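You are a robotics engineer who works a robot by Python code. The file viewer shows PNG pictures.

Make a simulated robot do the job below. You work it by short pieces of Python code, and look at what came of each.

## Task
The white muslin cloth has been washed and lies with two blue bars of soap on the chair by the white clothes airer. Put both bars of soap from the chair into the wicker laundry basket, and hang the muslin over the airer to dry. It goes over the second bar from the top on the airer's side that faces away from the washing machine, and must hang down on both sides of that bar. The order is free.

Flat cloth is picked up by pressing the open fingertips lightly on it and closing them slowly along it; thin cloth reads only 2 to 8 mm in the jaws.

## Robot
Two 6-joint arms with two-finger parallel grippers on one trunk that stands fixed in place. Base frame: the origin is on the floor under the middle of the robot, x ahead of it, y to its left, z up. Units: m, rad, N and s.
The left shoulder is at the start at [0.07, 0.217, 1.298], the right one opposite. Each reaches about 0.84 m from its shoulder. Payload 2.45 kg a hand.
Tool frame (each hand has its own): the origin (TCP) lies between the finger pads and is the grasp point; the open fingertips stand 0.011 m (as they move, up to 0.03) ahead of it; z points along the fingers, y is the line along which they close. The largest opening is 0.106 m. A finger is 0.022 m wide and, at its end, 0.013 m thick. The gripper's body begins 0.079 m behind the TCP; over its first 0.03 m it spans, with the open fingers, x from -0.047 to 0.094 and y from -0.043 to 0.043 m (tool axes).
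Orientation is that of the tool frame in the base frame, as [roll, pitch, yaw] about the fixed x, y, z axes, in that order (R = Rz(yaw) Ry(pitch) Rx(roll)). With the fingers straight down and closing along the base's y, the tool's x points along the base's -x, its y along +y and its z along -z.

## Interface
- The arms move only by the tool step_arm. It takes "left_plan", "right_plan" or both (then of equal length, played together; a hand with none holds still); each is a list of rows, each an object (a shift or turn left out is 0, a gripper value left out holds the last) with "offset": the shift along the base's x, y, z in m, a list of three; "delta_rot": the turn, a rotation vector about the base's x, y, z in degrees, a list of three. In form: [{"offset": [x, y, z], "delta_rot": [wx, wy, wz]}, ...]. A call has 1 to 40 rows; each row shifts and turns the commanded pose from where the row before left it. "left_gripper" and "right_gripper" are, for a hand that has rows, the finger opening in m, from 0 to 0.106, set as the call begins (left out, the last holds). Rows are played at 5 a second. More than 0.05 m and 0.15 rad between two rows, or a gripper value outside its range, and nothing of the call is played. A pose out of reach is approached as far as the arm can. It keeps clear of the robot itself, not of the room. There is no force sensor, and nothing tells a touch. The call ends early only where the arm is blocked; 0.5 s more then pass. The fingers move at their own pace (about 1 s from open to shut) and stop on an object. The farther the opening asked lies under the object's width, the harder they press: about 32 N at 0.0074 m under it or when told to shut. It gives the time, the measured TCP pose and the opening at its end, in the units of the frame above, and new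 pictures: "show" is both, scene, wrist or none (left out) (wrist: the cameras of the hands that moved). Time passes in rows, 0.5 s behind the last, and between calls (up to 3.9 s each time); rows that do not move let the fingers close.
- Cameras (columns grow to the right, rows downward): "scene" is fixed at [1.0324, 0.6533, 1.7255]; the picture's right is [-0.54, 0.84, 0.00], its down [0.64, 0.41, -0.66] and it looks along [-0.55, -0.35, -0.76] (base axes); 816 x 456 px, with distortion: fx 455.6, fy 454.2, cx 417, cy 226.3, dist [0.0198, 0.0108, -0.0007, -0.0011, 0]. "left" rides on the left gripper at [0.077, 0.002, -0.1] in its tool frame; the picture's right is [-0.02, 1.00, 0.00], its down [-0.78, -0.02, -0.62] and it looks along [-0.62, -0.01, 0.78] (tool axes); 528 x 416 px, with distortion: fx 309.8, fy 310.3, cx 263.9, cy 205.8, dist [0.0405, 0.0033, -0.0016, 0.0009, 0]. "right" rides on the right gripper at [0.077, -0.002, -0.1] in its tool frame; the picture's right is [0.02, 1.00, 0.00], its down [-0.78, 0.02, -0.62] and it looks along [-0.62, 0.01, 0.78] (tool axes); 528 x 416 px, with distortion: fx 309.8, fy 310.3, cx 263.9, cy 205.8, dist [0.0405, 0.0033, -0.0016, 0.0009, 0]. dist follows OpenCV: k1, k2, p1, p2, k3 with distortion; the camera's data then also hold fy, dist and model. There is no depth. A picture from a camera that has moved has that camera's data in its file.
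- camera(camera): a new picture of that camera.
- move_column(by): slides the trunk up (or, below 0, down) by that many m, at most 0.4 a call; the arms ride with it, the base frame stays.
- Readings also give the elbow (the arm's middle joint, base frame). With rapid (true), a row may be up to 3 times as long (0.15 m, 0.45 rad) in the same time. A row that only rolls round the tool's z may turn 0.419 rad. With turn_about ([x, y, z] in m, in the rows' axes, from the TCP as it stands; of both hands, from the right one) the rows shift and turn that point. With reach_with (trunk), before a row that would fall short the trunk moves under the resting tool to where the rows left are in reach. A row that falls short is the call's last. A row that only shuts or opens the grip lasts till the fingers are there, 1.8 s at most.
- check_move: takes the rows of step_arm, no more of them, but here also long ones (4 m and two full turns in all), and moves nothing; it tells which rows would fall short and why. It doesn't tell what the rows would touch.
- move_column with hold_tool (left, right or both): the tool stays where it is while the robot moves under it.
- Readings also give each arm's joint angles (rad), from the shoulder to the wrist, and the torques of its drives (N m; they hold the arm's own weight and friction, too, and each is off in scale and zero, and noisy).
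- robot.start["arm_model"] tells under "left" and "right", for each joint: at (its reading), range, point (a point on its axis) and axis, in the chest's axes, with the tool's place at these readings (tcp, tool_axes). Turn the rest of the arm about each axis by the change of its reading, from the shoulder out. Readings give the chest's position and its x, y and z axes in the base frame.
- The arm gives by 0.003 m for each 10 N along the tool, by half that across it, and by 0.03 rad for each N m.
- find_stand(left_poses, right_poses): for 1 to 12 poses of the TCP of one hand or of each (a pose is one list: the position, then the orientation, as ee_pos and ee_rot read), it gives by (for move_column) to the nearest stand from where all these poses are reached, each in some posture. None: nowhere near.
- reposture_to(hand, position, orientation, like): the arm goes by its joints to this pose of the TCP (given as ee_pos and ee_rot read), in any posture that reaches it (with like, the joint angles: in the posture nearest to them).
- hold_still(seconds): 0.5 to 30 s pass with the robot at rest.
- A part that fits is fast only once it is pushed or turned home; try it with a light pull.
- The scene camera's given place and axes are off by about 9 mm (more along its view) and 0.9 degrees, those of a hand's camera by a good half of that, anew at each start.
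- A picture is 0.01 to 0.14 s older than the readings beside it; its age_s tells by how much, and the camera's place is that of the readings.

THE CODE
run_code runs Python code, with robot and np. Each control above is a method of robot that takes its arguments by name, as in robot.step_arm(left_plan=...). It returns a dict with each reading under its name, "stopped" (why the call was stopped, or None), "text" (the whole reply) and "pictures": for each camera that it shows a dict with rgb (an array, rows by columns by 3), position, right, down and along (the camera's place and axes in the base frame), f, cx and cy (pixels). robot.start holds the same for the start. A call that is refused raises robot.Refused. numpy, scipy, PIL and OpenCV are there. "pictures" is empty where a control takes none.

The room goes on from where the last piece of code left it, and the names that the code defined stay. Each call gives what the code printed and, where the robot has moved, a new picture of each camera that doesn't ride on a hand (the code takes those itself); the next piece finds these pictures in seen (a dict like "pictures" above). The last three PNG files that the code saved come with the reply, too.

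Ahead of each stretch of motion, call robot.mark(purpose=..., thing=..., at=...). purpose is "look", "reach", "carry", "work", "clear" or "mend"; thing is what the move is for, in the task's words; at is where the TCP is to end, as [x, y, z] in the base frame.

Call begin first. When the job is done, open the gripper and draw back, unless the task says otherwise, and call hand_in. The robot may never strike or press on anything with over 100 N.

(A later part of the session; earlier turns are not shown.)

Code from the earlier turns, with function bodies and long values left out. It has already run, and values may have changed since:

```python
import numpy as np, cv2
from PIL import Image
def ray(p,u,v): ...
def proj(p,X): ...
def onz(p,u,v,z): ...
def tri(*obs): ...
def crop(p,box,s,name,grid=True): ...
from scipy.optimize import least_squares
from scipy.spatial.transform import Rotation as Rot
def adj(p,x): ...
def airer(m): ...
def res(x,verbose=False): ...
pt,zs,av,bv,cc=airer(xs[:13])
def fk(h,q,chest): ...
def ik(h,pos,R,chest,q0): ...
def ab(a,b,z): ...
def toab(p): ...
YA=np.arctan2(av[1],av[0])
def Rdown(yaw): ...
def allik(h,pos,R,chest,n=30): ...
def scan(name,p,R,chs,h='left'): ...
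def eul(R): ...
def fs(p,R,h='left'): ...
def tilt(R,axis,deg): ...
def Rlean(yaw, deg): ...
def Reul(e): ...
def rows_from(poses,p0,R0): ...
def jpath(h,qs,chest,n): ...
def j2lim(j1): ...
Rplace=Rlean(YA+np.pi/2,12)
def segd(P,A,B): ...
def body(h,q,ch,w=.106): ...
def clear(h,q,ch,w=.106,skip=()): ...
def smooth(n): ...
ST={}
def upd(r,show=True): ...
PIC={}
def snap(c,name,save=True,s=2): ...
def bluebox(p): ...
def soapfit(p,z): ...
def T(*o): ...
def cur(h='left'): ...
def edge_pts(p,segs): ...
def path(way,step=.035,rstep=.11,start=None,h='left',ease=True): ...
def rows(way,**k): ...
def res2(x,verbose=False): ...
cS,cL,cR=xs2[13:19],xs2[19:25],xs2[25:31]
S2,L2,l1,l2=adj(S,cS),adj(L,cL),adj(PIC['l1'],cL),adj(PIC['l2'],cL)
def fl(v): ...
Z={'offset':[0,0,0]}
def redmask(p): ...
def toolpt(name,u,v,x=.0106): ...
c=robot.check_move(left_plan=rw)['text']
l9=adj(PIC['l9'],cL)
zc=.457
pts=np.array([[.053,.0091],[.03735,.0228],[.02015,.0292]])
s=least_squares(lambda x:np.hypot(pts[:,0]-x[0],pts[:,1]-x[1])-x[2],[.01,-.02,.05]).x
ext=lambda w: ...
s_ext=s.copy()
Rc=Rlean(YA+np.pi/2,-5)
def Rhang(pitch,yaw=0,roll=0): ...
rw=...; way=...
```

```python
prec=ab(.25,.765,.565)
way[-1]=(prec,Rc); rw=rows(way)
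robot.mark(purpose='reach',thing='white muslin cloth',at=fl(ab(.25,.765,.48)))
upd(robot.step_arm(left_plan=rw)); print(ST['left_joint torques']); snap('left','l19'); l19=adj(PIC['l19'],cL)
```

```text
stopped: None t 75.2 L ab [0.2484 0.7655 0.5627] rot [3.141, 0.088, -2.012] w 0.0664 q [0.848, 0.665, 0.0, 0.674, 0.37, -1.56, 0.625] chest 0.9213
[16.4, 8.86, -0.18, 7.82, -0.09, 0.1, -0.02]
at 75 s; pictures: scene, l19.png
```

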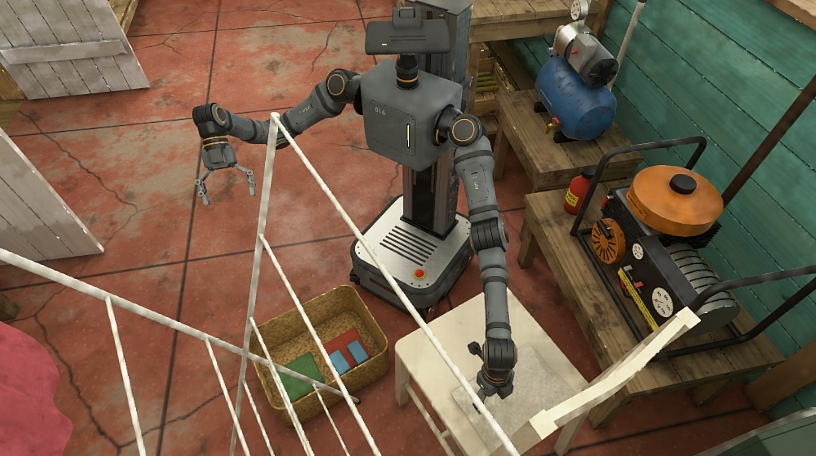

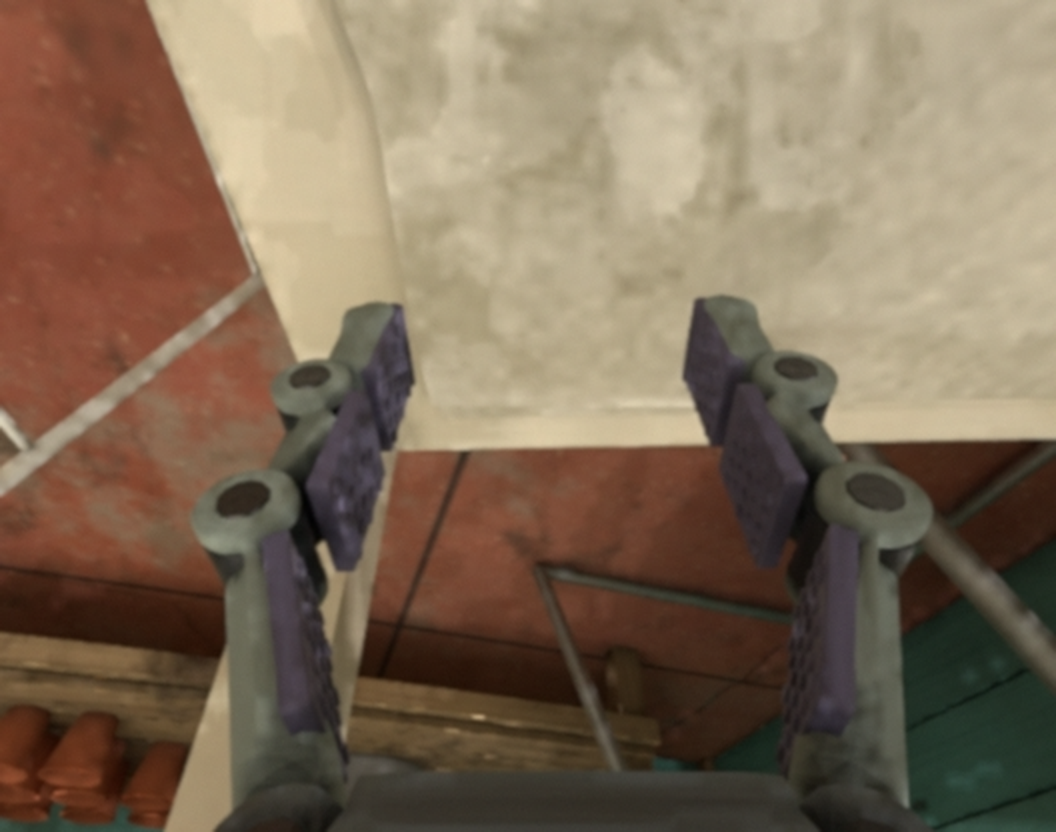

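```python
P=edge_pts(l19,[((76,8),(118,110))])
for z in (.45,.455,.46): print(z,toab(np.array([onz(l19,u,v,z) for u,v in P]))[:,0].mean().round(4))
print(toab(np.array([onz(l19,*q,.457) for q in [(170,10),(190,70),(200,135),(214,203),(330,202)]])))
d=toab(onz(l19,190,70,.457))[0]
if abs(d-.301)<.006:
    upd(robot.move_column(by=float(.490-ST['left_ee_pos'][2]))); print(ST['left_joint torques']); snap('left','l20')
```

```text
0.45 0.3578
0.455 0.3552
0.46 0.3526
[[0.3035 0.7182 0.457 ]
 [0.2988 0.7496 0.457 ]
 [0.3003 0.7948 0.457 ]
 [0.2993 0.8618 0.457 ]
 [0.198  0.863  0.457 ]]
stopped: None t 76.7 L ab [0.2497 0.7665 0.4907] rot [-3.141, 0.088, -2.012] w 0.0664 q [0.852, 0.665, 0.0, 0.672, 0.368, -1.56, 0.623] chest 0.8482
[16.5, 8.26, -0.18, 7.65, -0.08, 0.12, -0.02]
at 77 s; pictures: scene, l20.png
```

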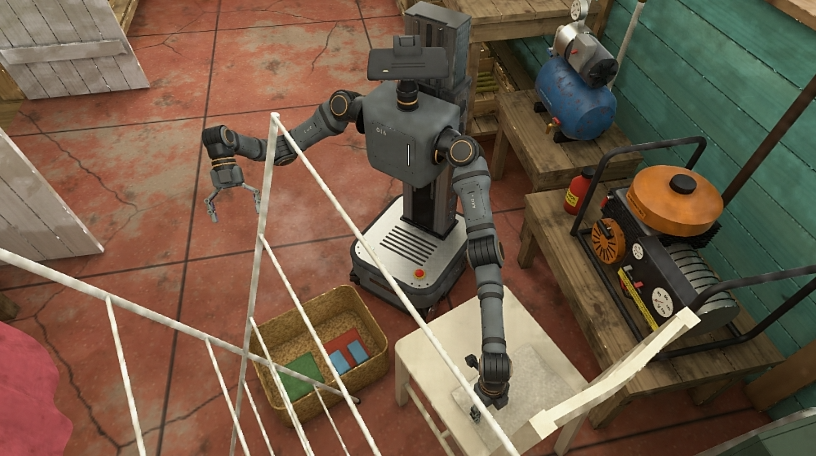

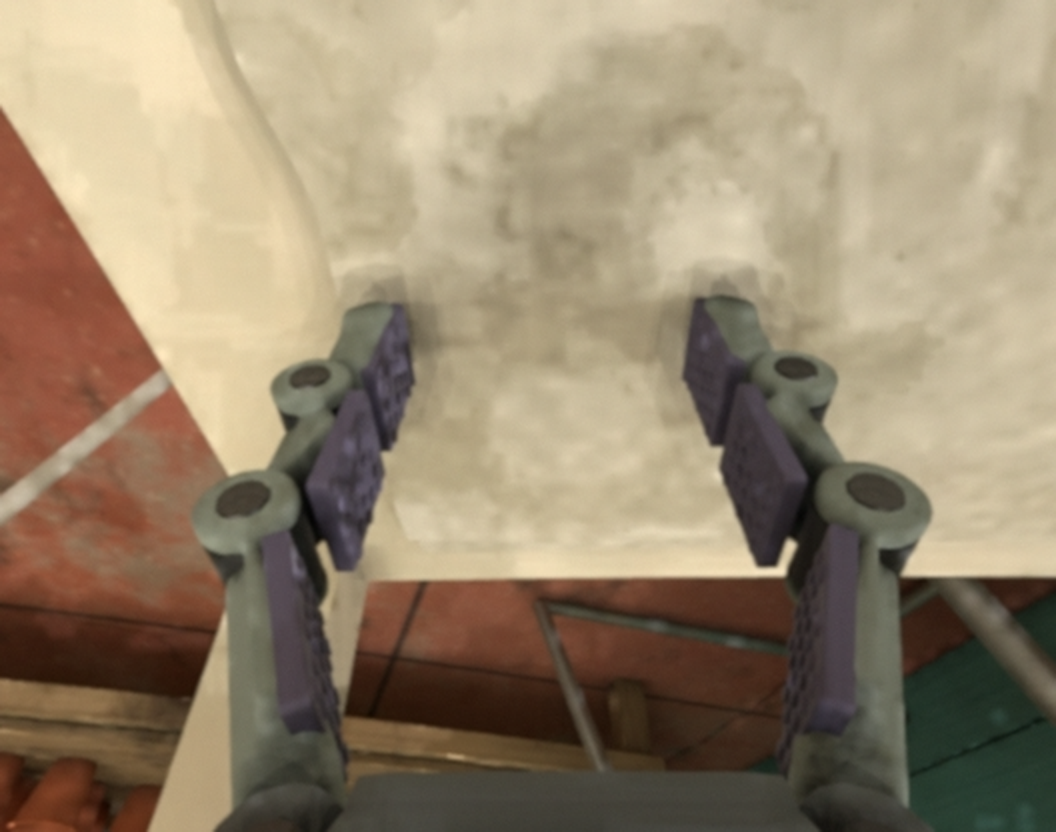

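```python
l20=adj(PIC['l20'],cL)
P20=edge_pts(l20,[((8,64),(76,178))]); B19=edge_pts(l19,[((240,225),(335,223))]); B20=edge_pts(l20,[((215,290),(380,288))])
for z in (.44,.445,.45,.455,.46):
    f=lambda c,Q,i: toab(np.array([onz(c,u,v,z) for u,v in Q]))[:,i].mean().round(4)
    print(z,f(l19,P,0),f(l20,P20,0),'|',f(l19,B19,1),f(l20,B20,1))
```

```text
0.44 0.363 0.3643 | 0.9067 0.9128
0.445 0.3604 0.3603 | 0.9015 0.9047
0.45 0.3578 0.3564 | 0.8962 0.8967
0.455 0.3552 0.3525 | 0.891 0.8887
0.46 0.3526 0.3486 | 0.8857 0.8806
at 77 s; pictures: none, as the robot has not moved
```

```python
def dzrow(d): return {'offset':[0,0,float(d)]}
def force(t,t0):
    q=np.array(ST['left_joint angles']); ch=ST['chest position'][2]; p0=fk('left',q,ch)[0]; J=[]
    for i in (0,1,3):
        q2=q.copy(); q2[i]+=1e-4; J.append((fk('left',q2,ch)[0]-p0)[2]/1e-4)
    return (-(np.array(t)-t0)[[0,1,3]]/np.array(J)).round(1)
t0=np.array(ST['left_joint torques'])
upd(robot.step_arm(left_plan=[dzrow(-.005),dzrow(-.005),dzrow(-.003)])); print(ST['left_joint torques'],force(ST['left_joint torques'],t0)); snap('left','l21')
```

```text
stopped: None t 77.6 L ab [0.2491 0.7657 0.4833] rot [-3.137, 0.091, -2.012] w 0.0671 q [0.86, 0.656, 0.0, 0.632, 0.361, -1.525, 0.614] chest 0.8483
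[11.42, 6.14, -0.19, 5.02, 0.25, 0.02, 0.05] [10.5  8.8  8.4]
at 78 s; pictures: scene, l21.png
```

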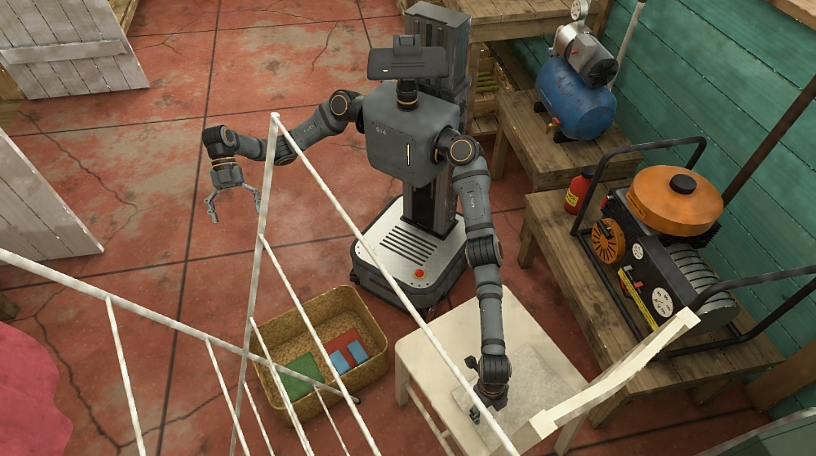

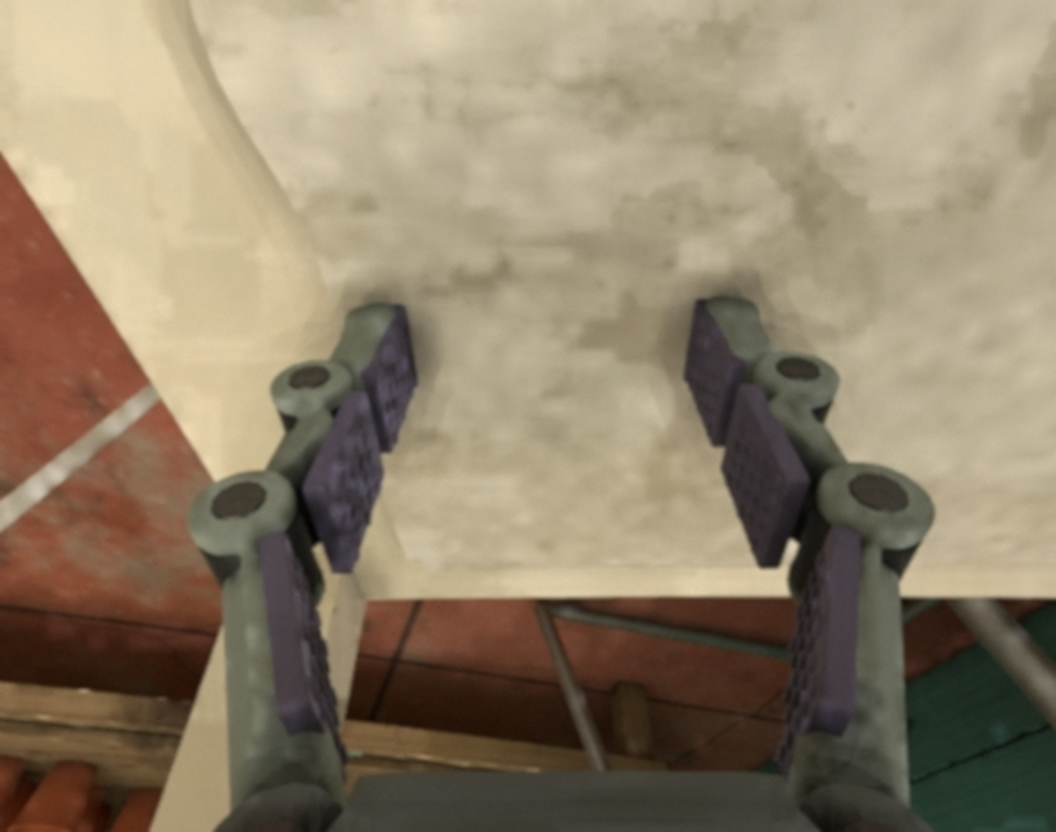

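```python
robot.mark(purpose='work',thing='pinch up the white muslin cloth',at=fl(ab(.25,.766,.487)))
for w,d in ((.052,.003),(.038,.0018),(.024,.0006)):
    upd(robot.step_arm(left_plan=[dzrow(d/2),dzrow(d/2)],left_gripper=w)); print(force(ST['left_joint torques'],t0))
snap('left','l22')
```

```text
stopped: None t 78.9 L ab [0.2491 0.7651 0.4853] rot [-3.141, 0.092, -2.014] w 0.0523 q [0.859, 0.656, 0.0, 0.646, 0.36, -1.534, 0.616] chest 0.848
[8.7 8.5 9.1]
stopped: None t 80.2 L ab [0.2487 0.7657 0.487 ] rot [-3.137, 0.089, -2.017] w 0.0388 q [0.857, 0.661, 0.0, 0.649, 0.368, -1.538, 0.614] chest 0.8481
[8.7 8.3 7.7]
stopped: None t 81.4 L ab [0.2495 0.7669 0.4885] rot [-3.141, 0.09, -2.017] w 0.024 q [0.869, 0.658, 0.0, 0.635, 0.36, -1.536, 0.609] chest 0.8481
[10.2  2.6  7.8]
at 81 s; pictures: scene, l22.png
```

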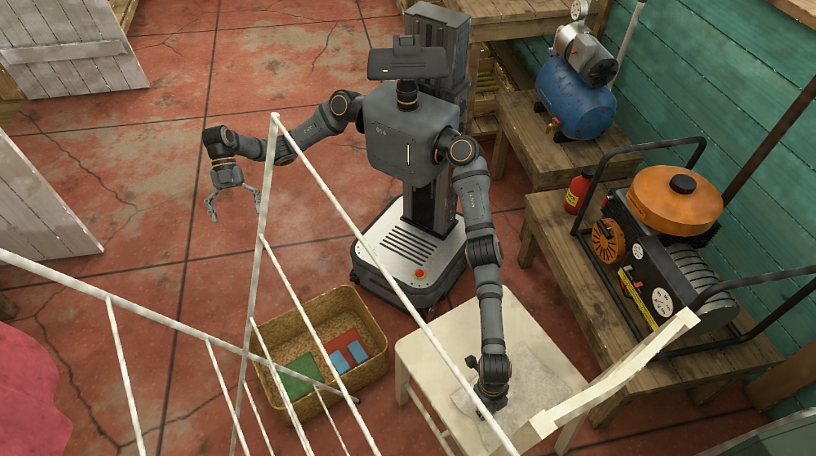

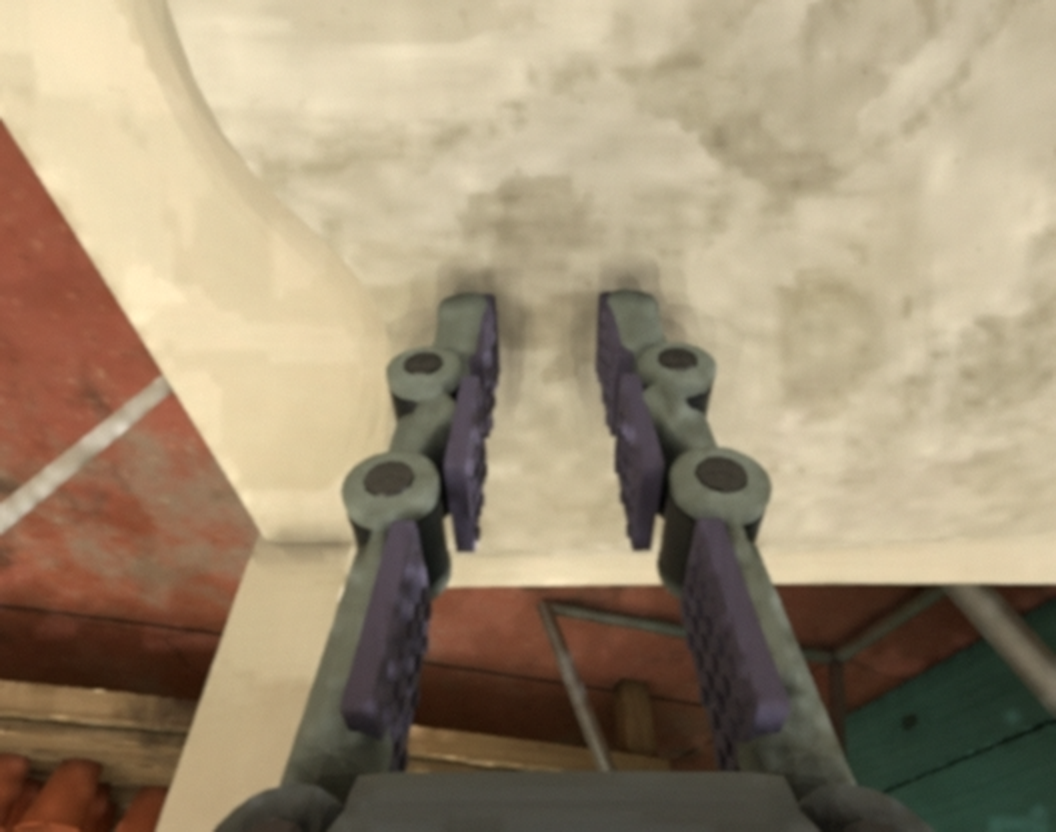

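```python
for w,d in ((.012,0),(0.0,-.0005)):
    upd(robot.step_arm(left_plan=[dzrow(d/2),dzrow(d/2)],left_gripper=w)); print(force(ST['left_joint torques'],t0))
snap('left','l23')
def enh(p,box,s,name):
    a=np.array(Image.fromarray(p['rgb']).crop(box).resize(((box[2]-box[0])*s,(box[3]-box[1])*s),Image.BICUBIC)).astype(float)
    lo=np.percentile(a,35,axis=(0,1))-25; hi=np.percentile(a,99.5,axis=(0,1)); Image.fromarray(np.clip((a-lo)/(hi-lo)*255,0,255).astype(np.uint8)).save(name)
enh(PIC['l23'],(60,0,460,300),3,'a.png'); crop(snap('scene','s2',save=False),(420,320,620,456),6,'b.png')
```

```text
stopped: None t 82.4 L ab [0.2495 0.7667 0.488 ] rot [-3.139, 0.095, -2.018] w 0.0119 q [0.852, 0.66, 0.0, 0.66, 0.363, -1.539, 0.616] chest 0.8484
[9.2 2.6 6.3]
stopped: None t 84.0 L ab [0.2491 0.7657 0.4866] rot [-3.14, 0.085, -2.014] w 0.0 q [0.86, 0.66, 0.0, 0.644, 0.367, -1.539, 0.616] chest 0.8484
[ 8.2 -0.1  5.8]
at 84 s; pictures: scene, l23.png, a.png, b.png
```

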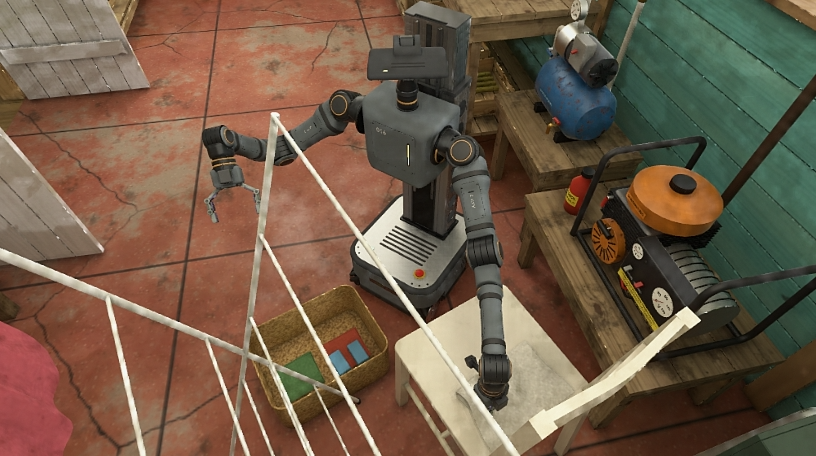

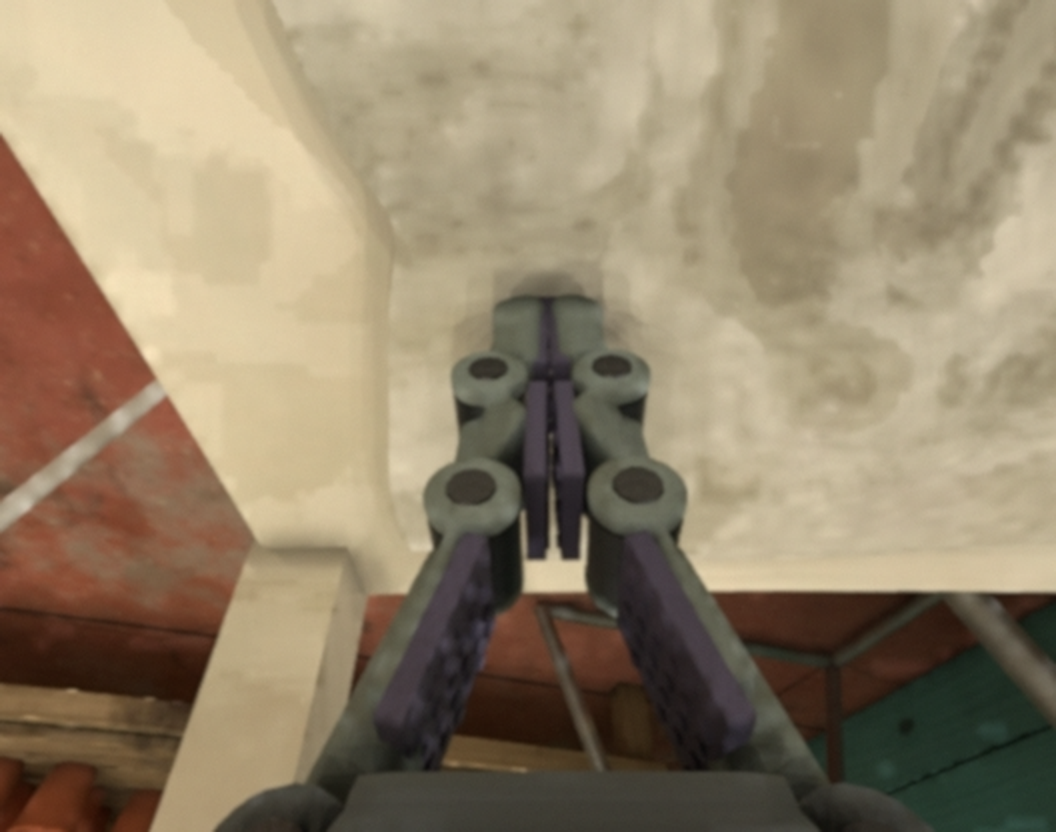

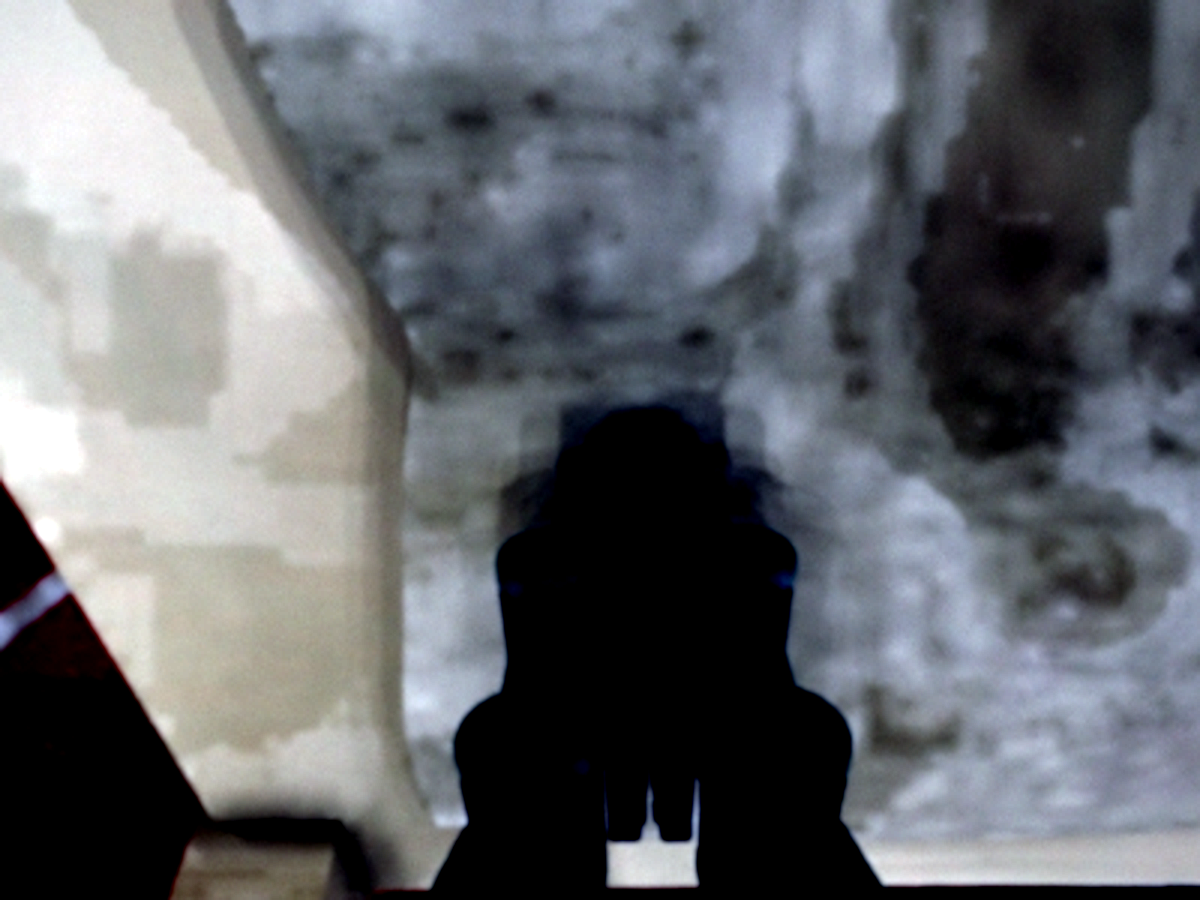

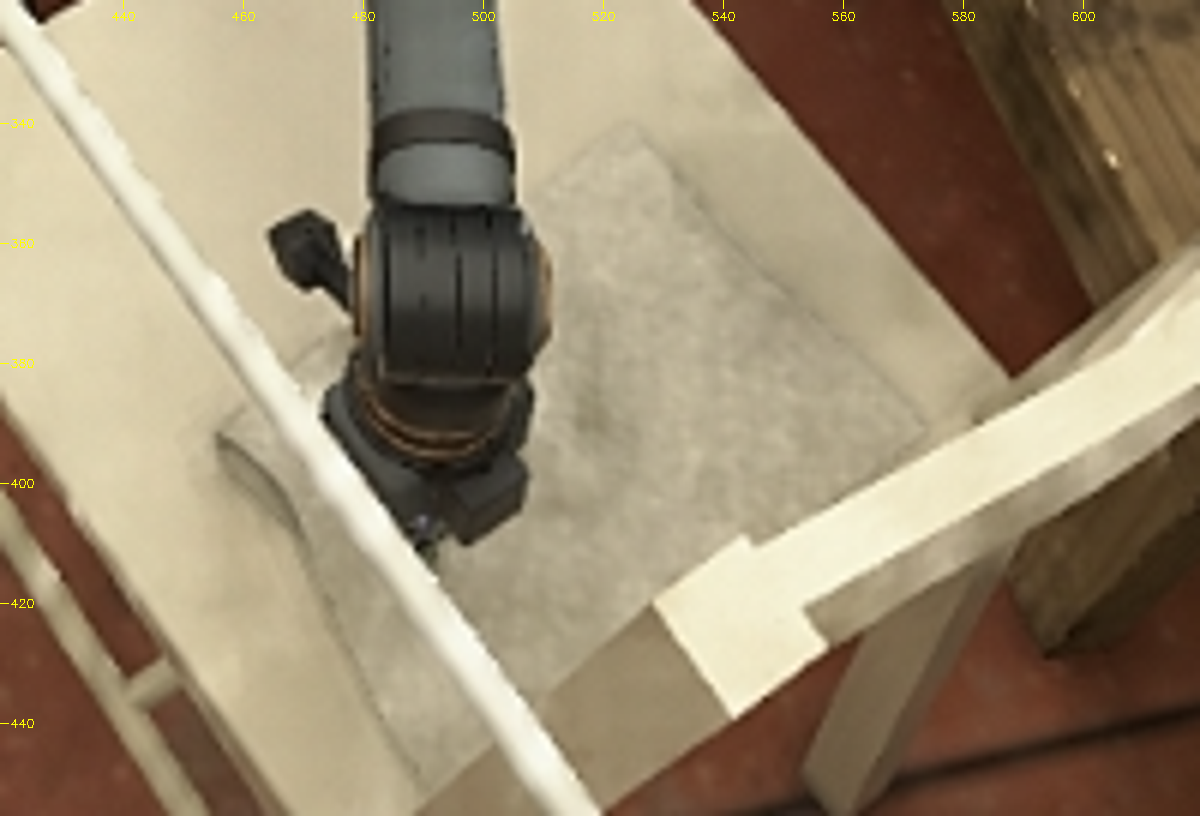

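```python
robot.mark(purpose='carry',thing='white muslin cloth',at=fl(cur()[0]+[0,0,.03]))
upd(robot.step_arm(left_plan=[dzrow(.008),dzrow(.012),dzrow(.012)])); print(ST['left_joint torques'])
snap('left','l24'); crop(snap('scene','s3',save=False),(420,320,620,456),6,'b.png'); snap('right','r24')
```

```text
stopped: None t 85.2 L ab [0.2478 0.7655 0.5139] rot [-3.141, 0.086, -2.013] w 0.0 q [0.855, 0.681, 0.0, 0.735, 0.38, -1.627, 0.634] chest 0.8483
[15.77, 9.13, -0.16, 7.88, 0.04, 0.01, 0.06]
at 85 s; pictures: scene, l24.png, b.png, r24.png
```

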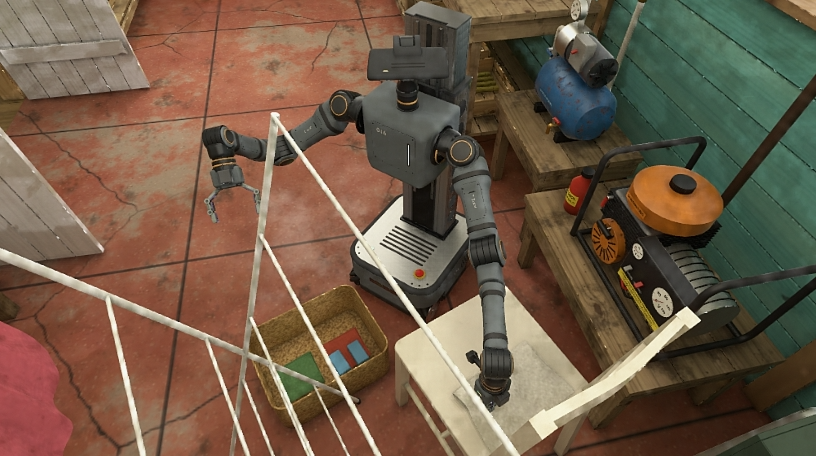

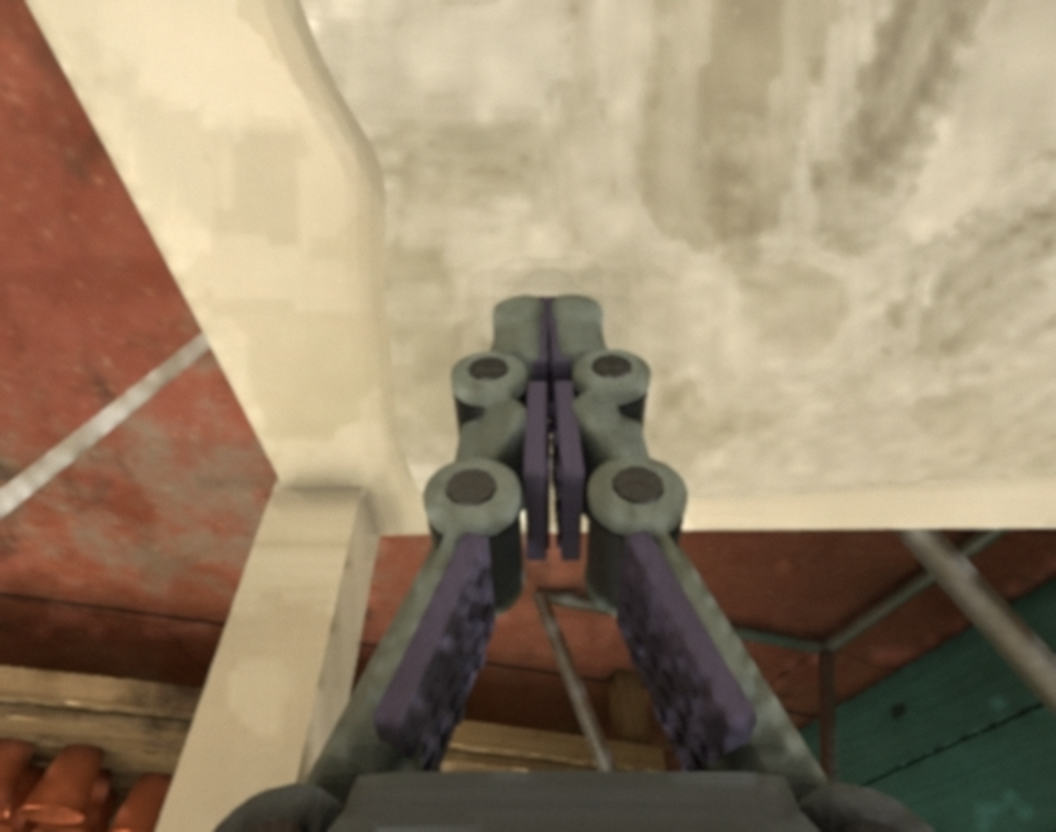

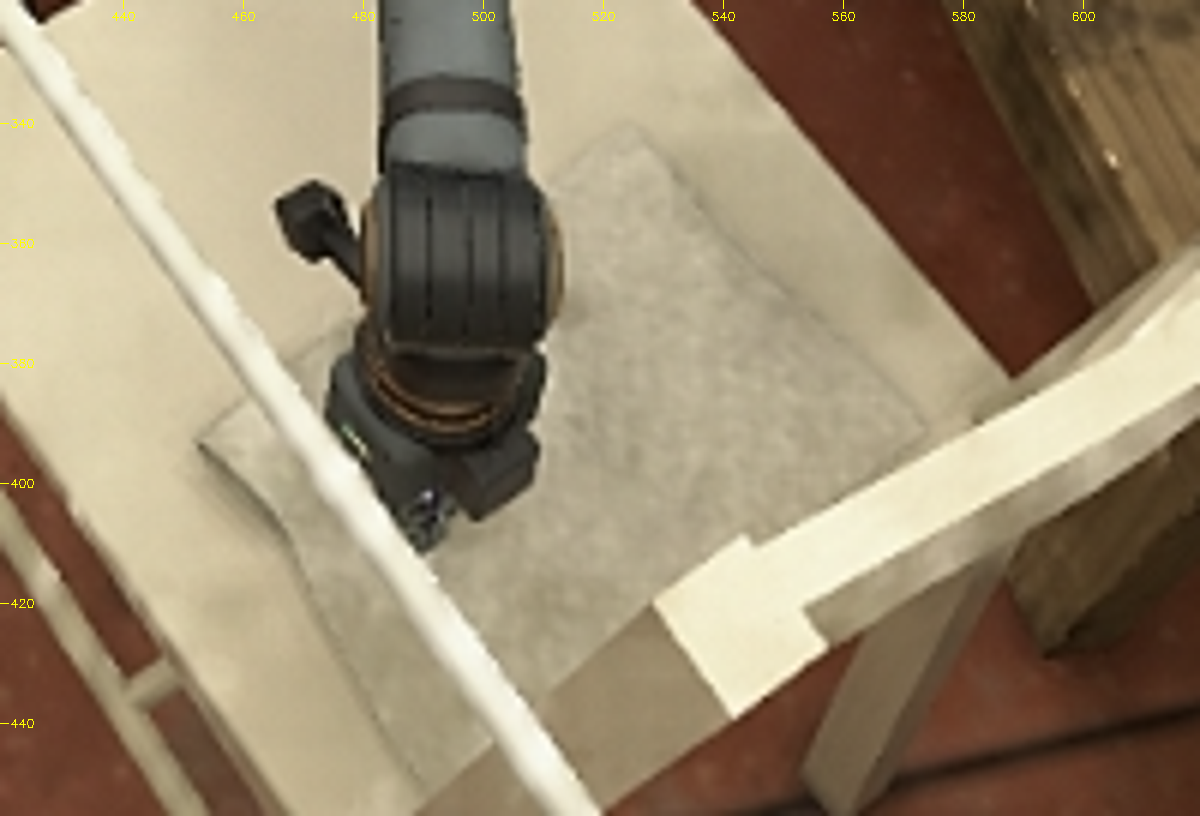

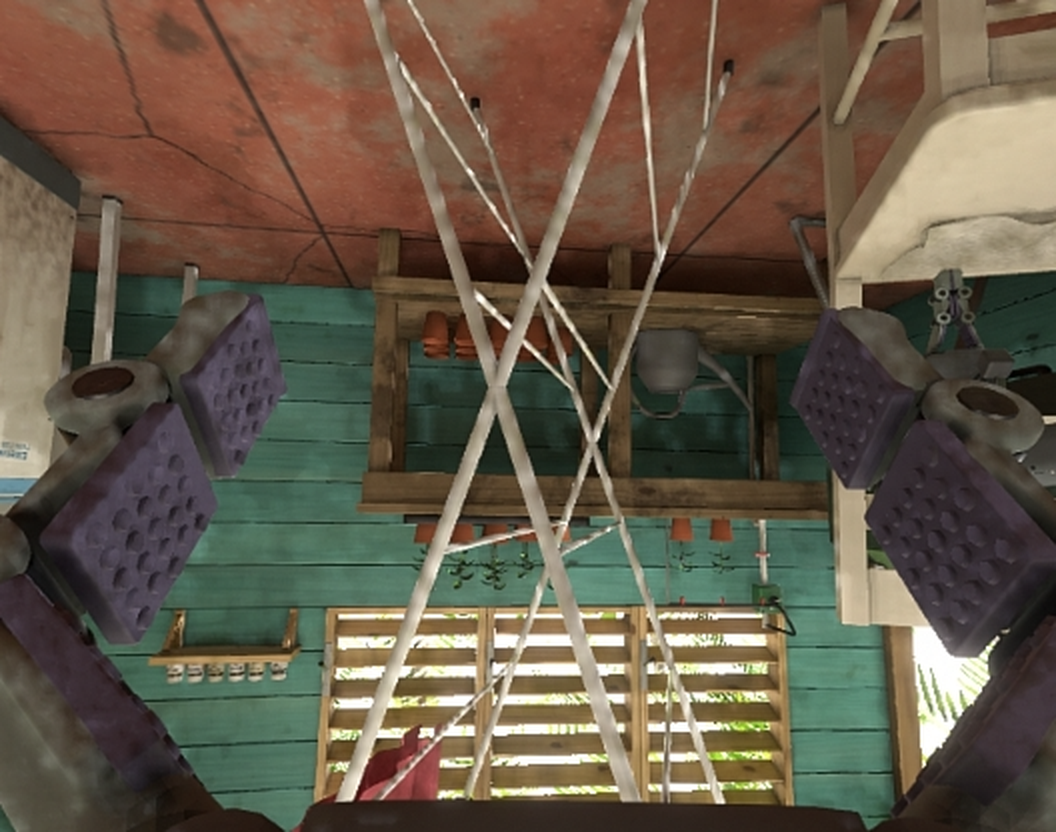

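```python
l23,l24=adj(PIC['l23'],cL),adj(PIC['l24'],cL)
print(toab(np.array([onz(l23,*q,.453) for q in [(140,10),(196,115),(193,170),(195,240),(207,272)]])))
print(toab(np.array([onz(l24,*q,.453) for q in [(152,10),(191,95),(191,150),(205,232)]])))
crop(PIC['r24'],(420,80,528,180),10,'a.png')
Rv=Rlean(YA+np.pi/2,0)
for ch in (.848,.80): print(ch,ik('left',ab(.226,.765,.468),Rv,ch,ST['left_joint angles']))
```

```text
[[0.2964 0.7027 0.453 ]
 [0.2839 0.742  0.453 ]
 [0.2907 0.7718 0.453 ]
 [0.2993 0.8261 0.453 ]
 [0.2969 0.8605 0.453 ]]
[[0.2999 0.7097 0.453 ]
 [0.2904 0.7465 0.453 ]
 [0.2966 0.7792 0.453 ]
 [0.2995 0.8507 0.453 ]]
0.848 (array([ 0.9826,  0.6701,  0.    ,  0.3788,  0.3534, -1.4744,  0.508 ]), np.float64(2.3901897671910523e-11))
0.8 (array([ 0.9177,  0.7109,  0.    ,  0.6101,  0.4089, -1.6487,  0.5602]), np.float64(1.1194676843642502e-10))
at 85 s; pictures: a.png
```

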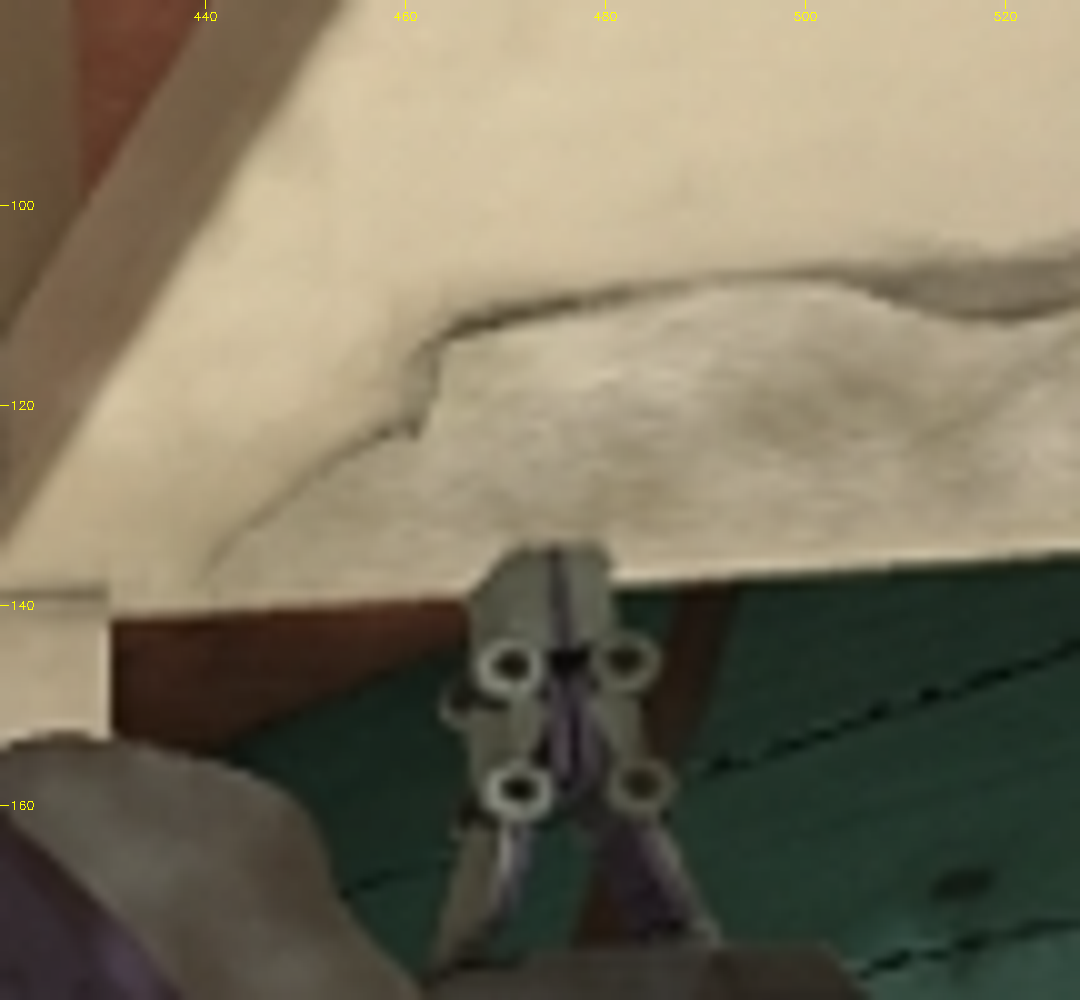

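```python
robot.mark(purpose='mend',thing='pinch the white muslin cloth anew',at=fl(ab(.222,.765,.466)))
upd(robot.step_arm(left_plan=rows([(ab(.222,.765,.512),Rv)],step=.008,rstep=.03),left_gripper=.106))
upd(robot.move_column(by=float(.474-ST['left_ee_pos'][2]))); t0=np.array(ST['left_joint torques']); print(t0)
z0=ST['left_ee_pos'][2]; d=.4635-z0
upd(robot.step_arm(left_plan=[dzrow(d*.45),dzrow(d*.35),dzrow(d*.2)])); print(force(ST['left_joint torques'],t0)); zc=.4635
snap('left','l25'); crop(snap('right','r25',save=False),(420,80,528,180),8,'a.png')
```

```text
stopped: None t 86.5 L ab [0.2233 0.7645 0.5133] rot [-3.141, 0.002, -2.014] w 0.1058 q [0.857, 0.731, 0.0, 0.689, 0.457, -1.67, 0.583] chest 0.8483
stopped: None t 87.7 L ab [0.223  0.7646 0.4745] rot [-3.141, 0.002, -2.014] w 0.1058 q [0.86, 0.73, 0.0, 0.679, 0.454, -1.665, 0.581] chest 0.8103
[14.97  8.73 -0.21  7.46  0.    0.    0.01]
stopped: None t 88.5 L ab [0.2223 0.765  0.4684] rot [-3.139, 0.004, -2.014] w 0.106 q [0.866, 0.723, 0.0, 0.651, 0.447, -1.641, 0.572] chest 0.8103
[4.9 6.4 6.4]
at 88 s; pictures: scene, l25.png, a.png
```

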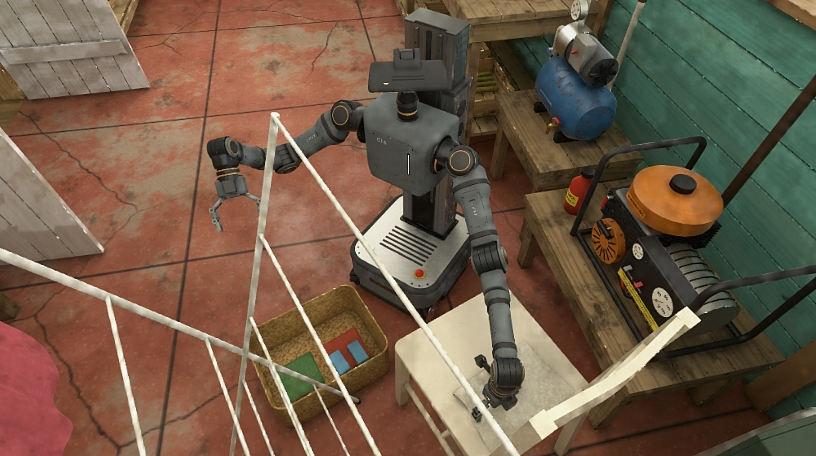

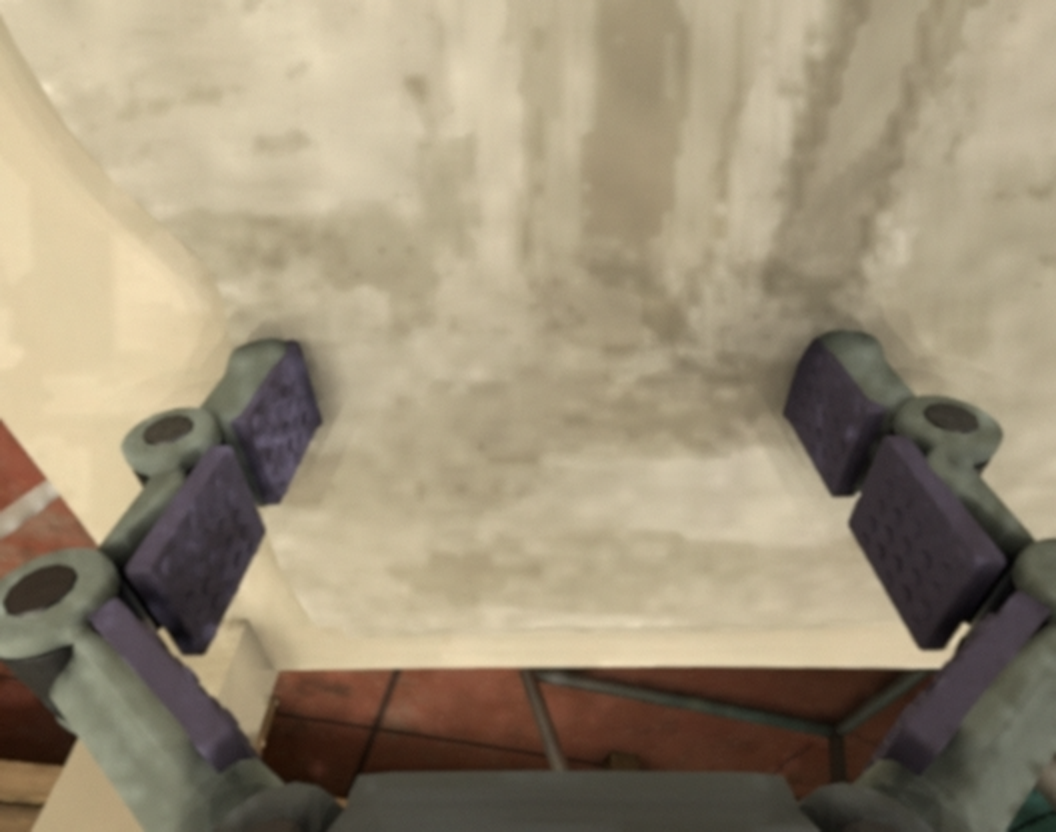

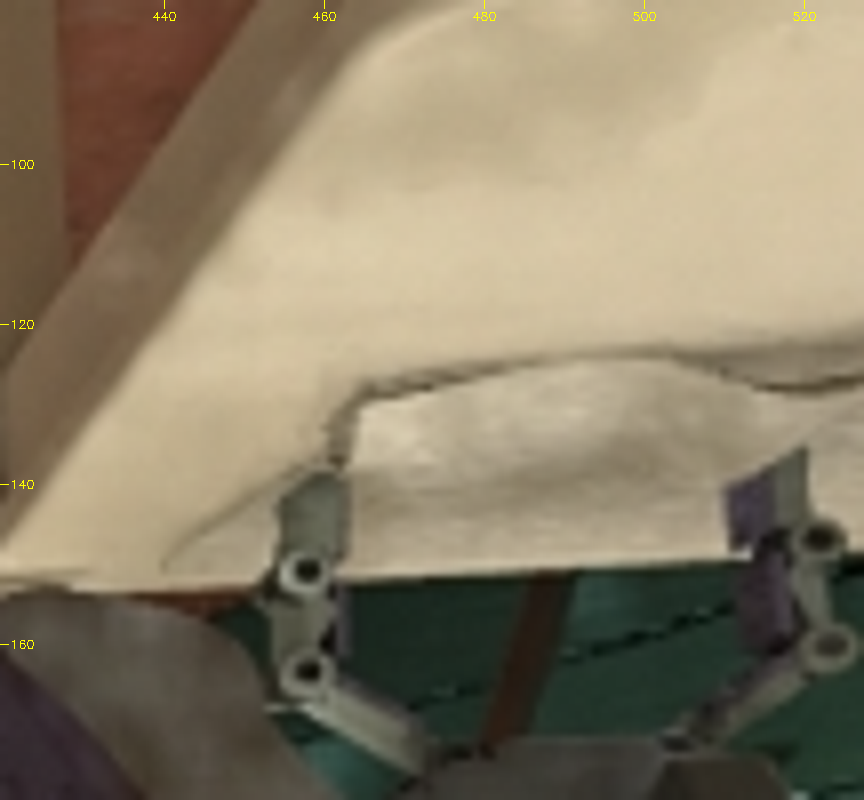

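```python
wc=.106
def closeto(w,extra=0.):
    global wc
    d=ext(w)-ext(wc)+extra; wc=w
    upd(robot.step_arm(left_plan=[dzrow(d)],left_gripper=w),show=False); print(w,ST['left_width'],ST['left_ee_pos'][2],round(ST['left_ee_pos'][2]-ext(ST['left_width']),4),force(ST['left_joint torques'],t0),ST['stopped'])
for w in (.097,.087,.076,.064,.052): closeto(w)
snap('left','l26'); crop(snap('right','r26',save=False),(420,80,528,180),8,'a.png')
```

```text
0.097 0.0977 0.4726 0.4587 [5.7 6.5 7.1] None
0.087 0.0879 0.4766 0.4583 [7.  5.5 9.3] None
0.076 0.0768 0.4805 0.4583 [8.1 2.1 8.6] None
0.064 0.0634 0.4848 0.4591 [7.4 5.3 7.7] None
0.052 0.0522 0.4865 0.4588 [7.1 2.6 9. ] None
at 94 s; pictures: scene, l26.png, a.png
```

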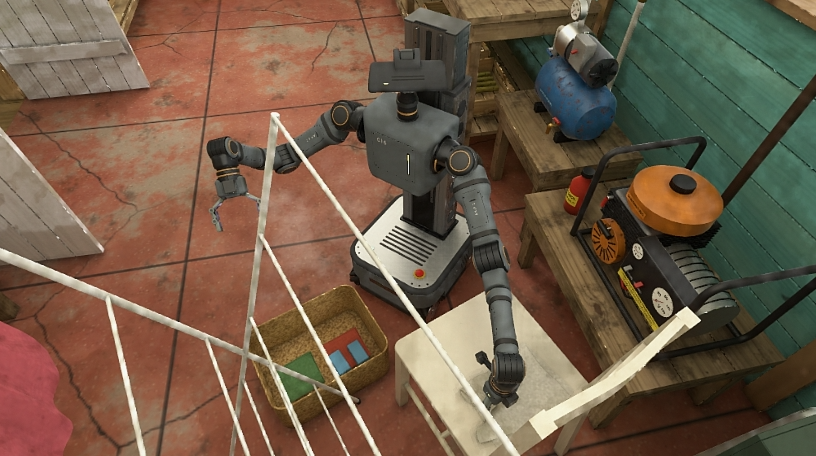

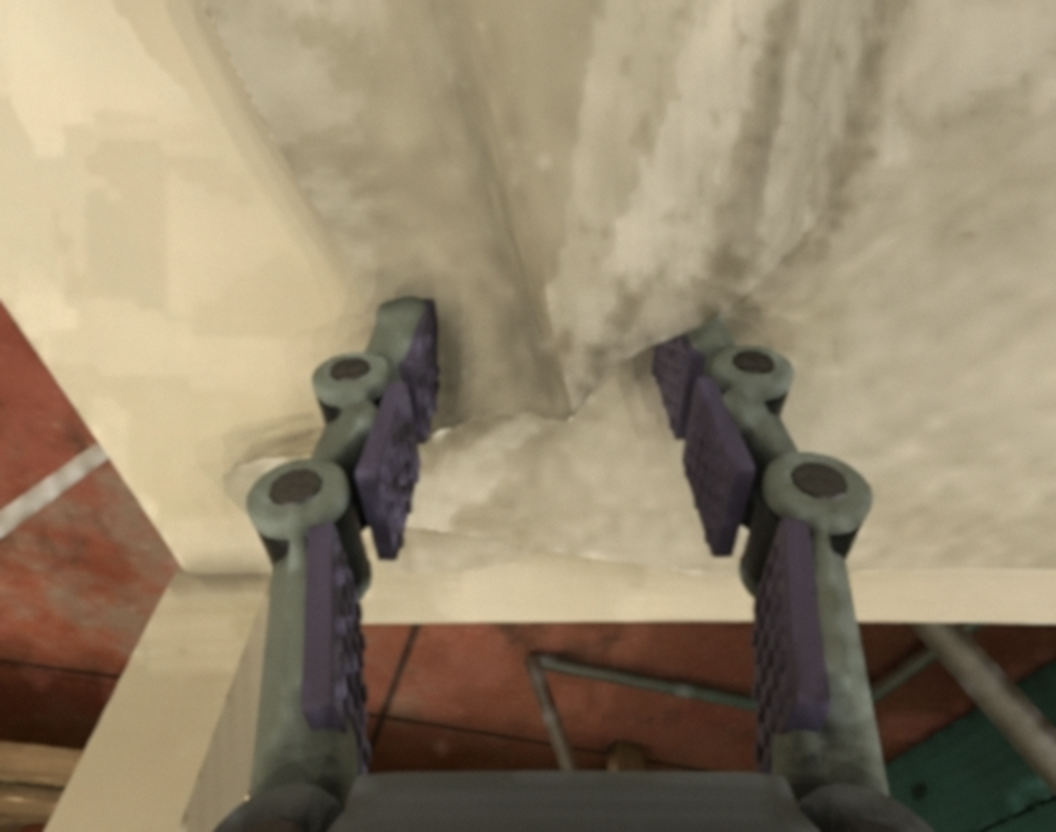

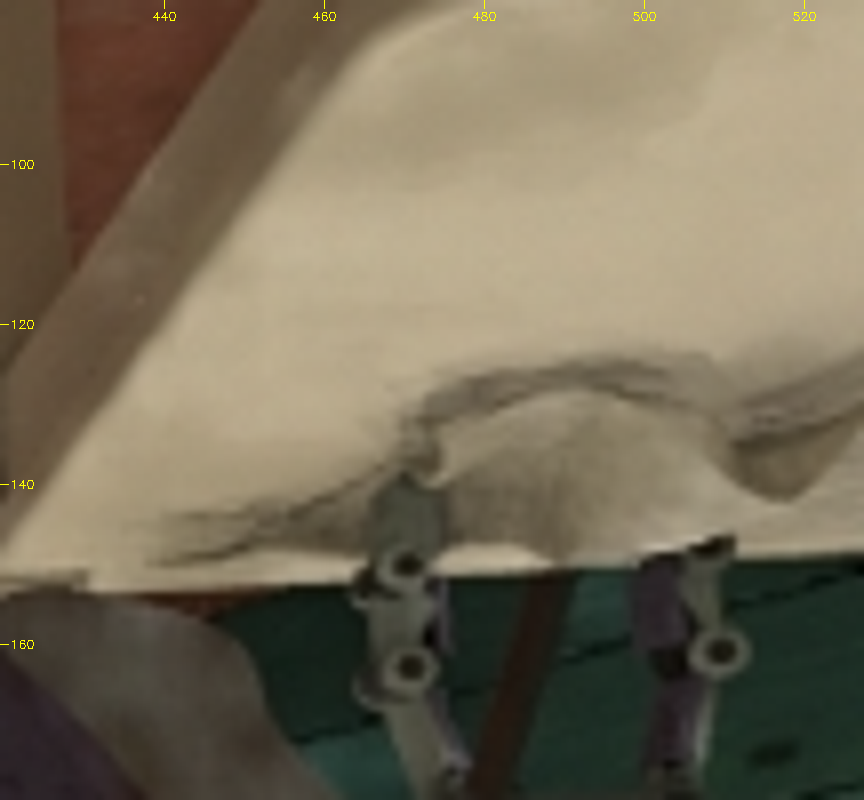

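```python
for w in (.039,.026,.013,0.0): closeto(w)
snap('left','l27'); crop(snap('right','r27',save=False),(420,80,528,180),8,'a.png')
```

```text
0.039 0.038 0.4859 0.4565 [ 7.5 -0.4  8.8] None
0.026 0.0264 0.4863 0.4563 [ 7.3 -1.3  6.2] None
0.013 0.0127 0.486 0.456 [5.6 3.9 7.2] None
0.0 0.004 0.4882 0.4587 [6.6 3.9 5.4] None
at 98 s; pictures: scene, l27.png, a.png
```

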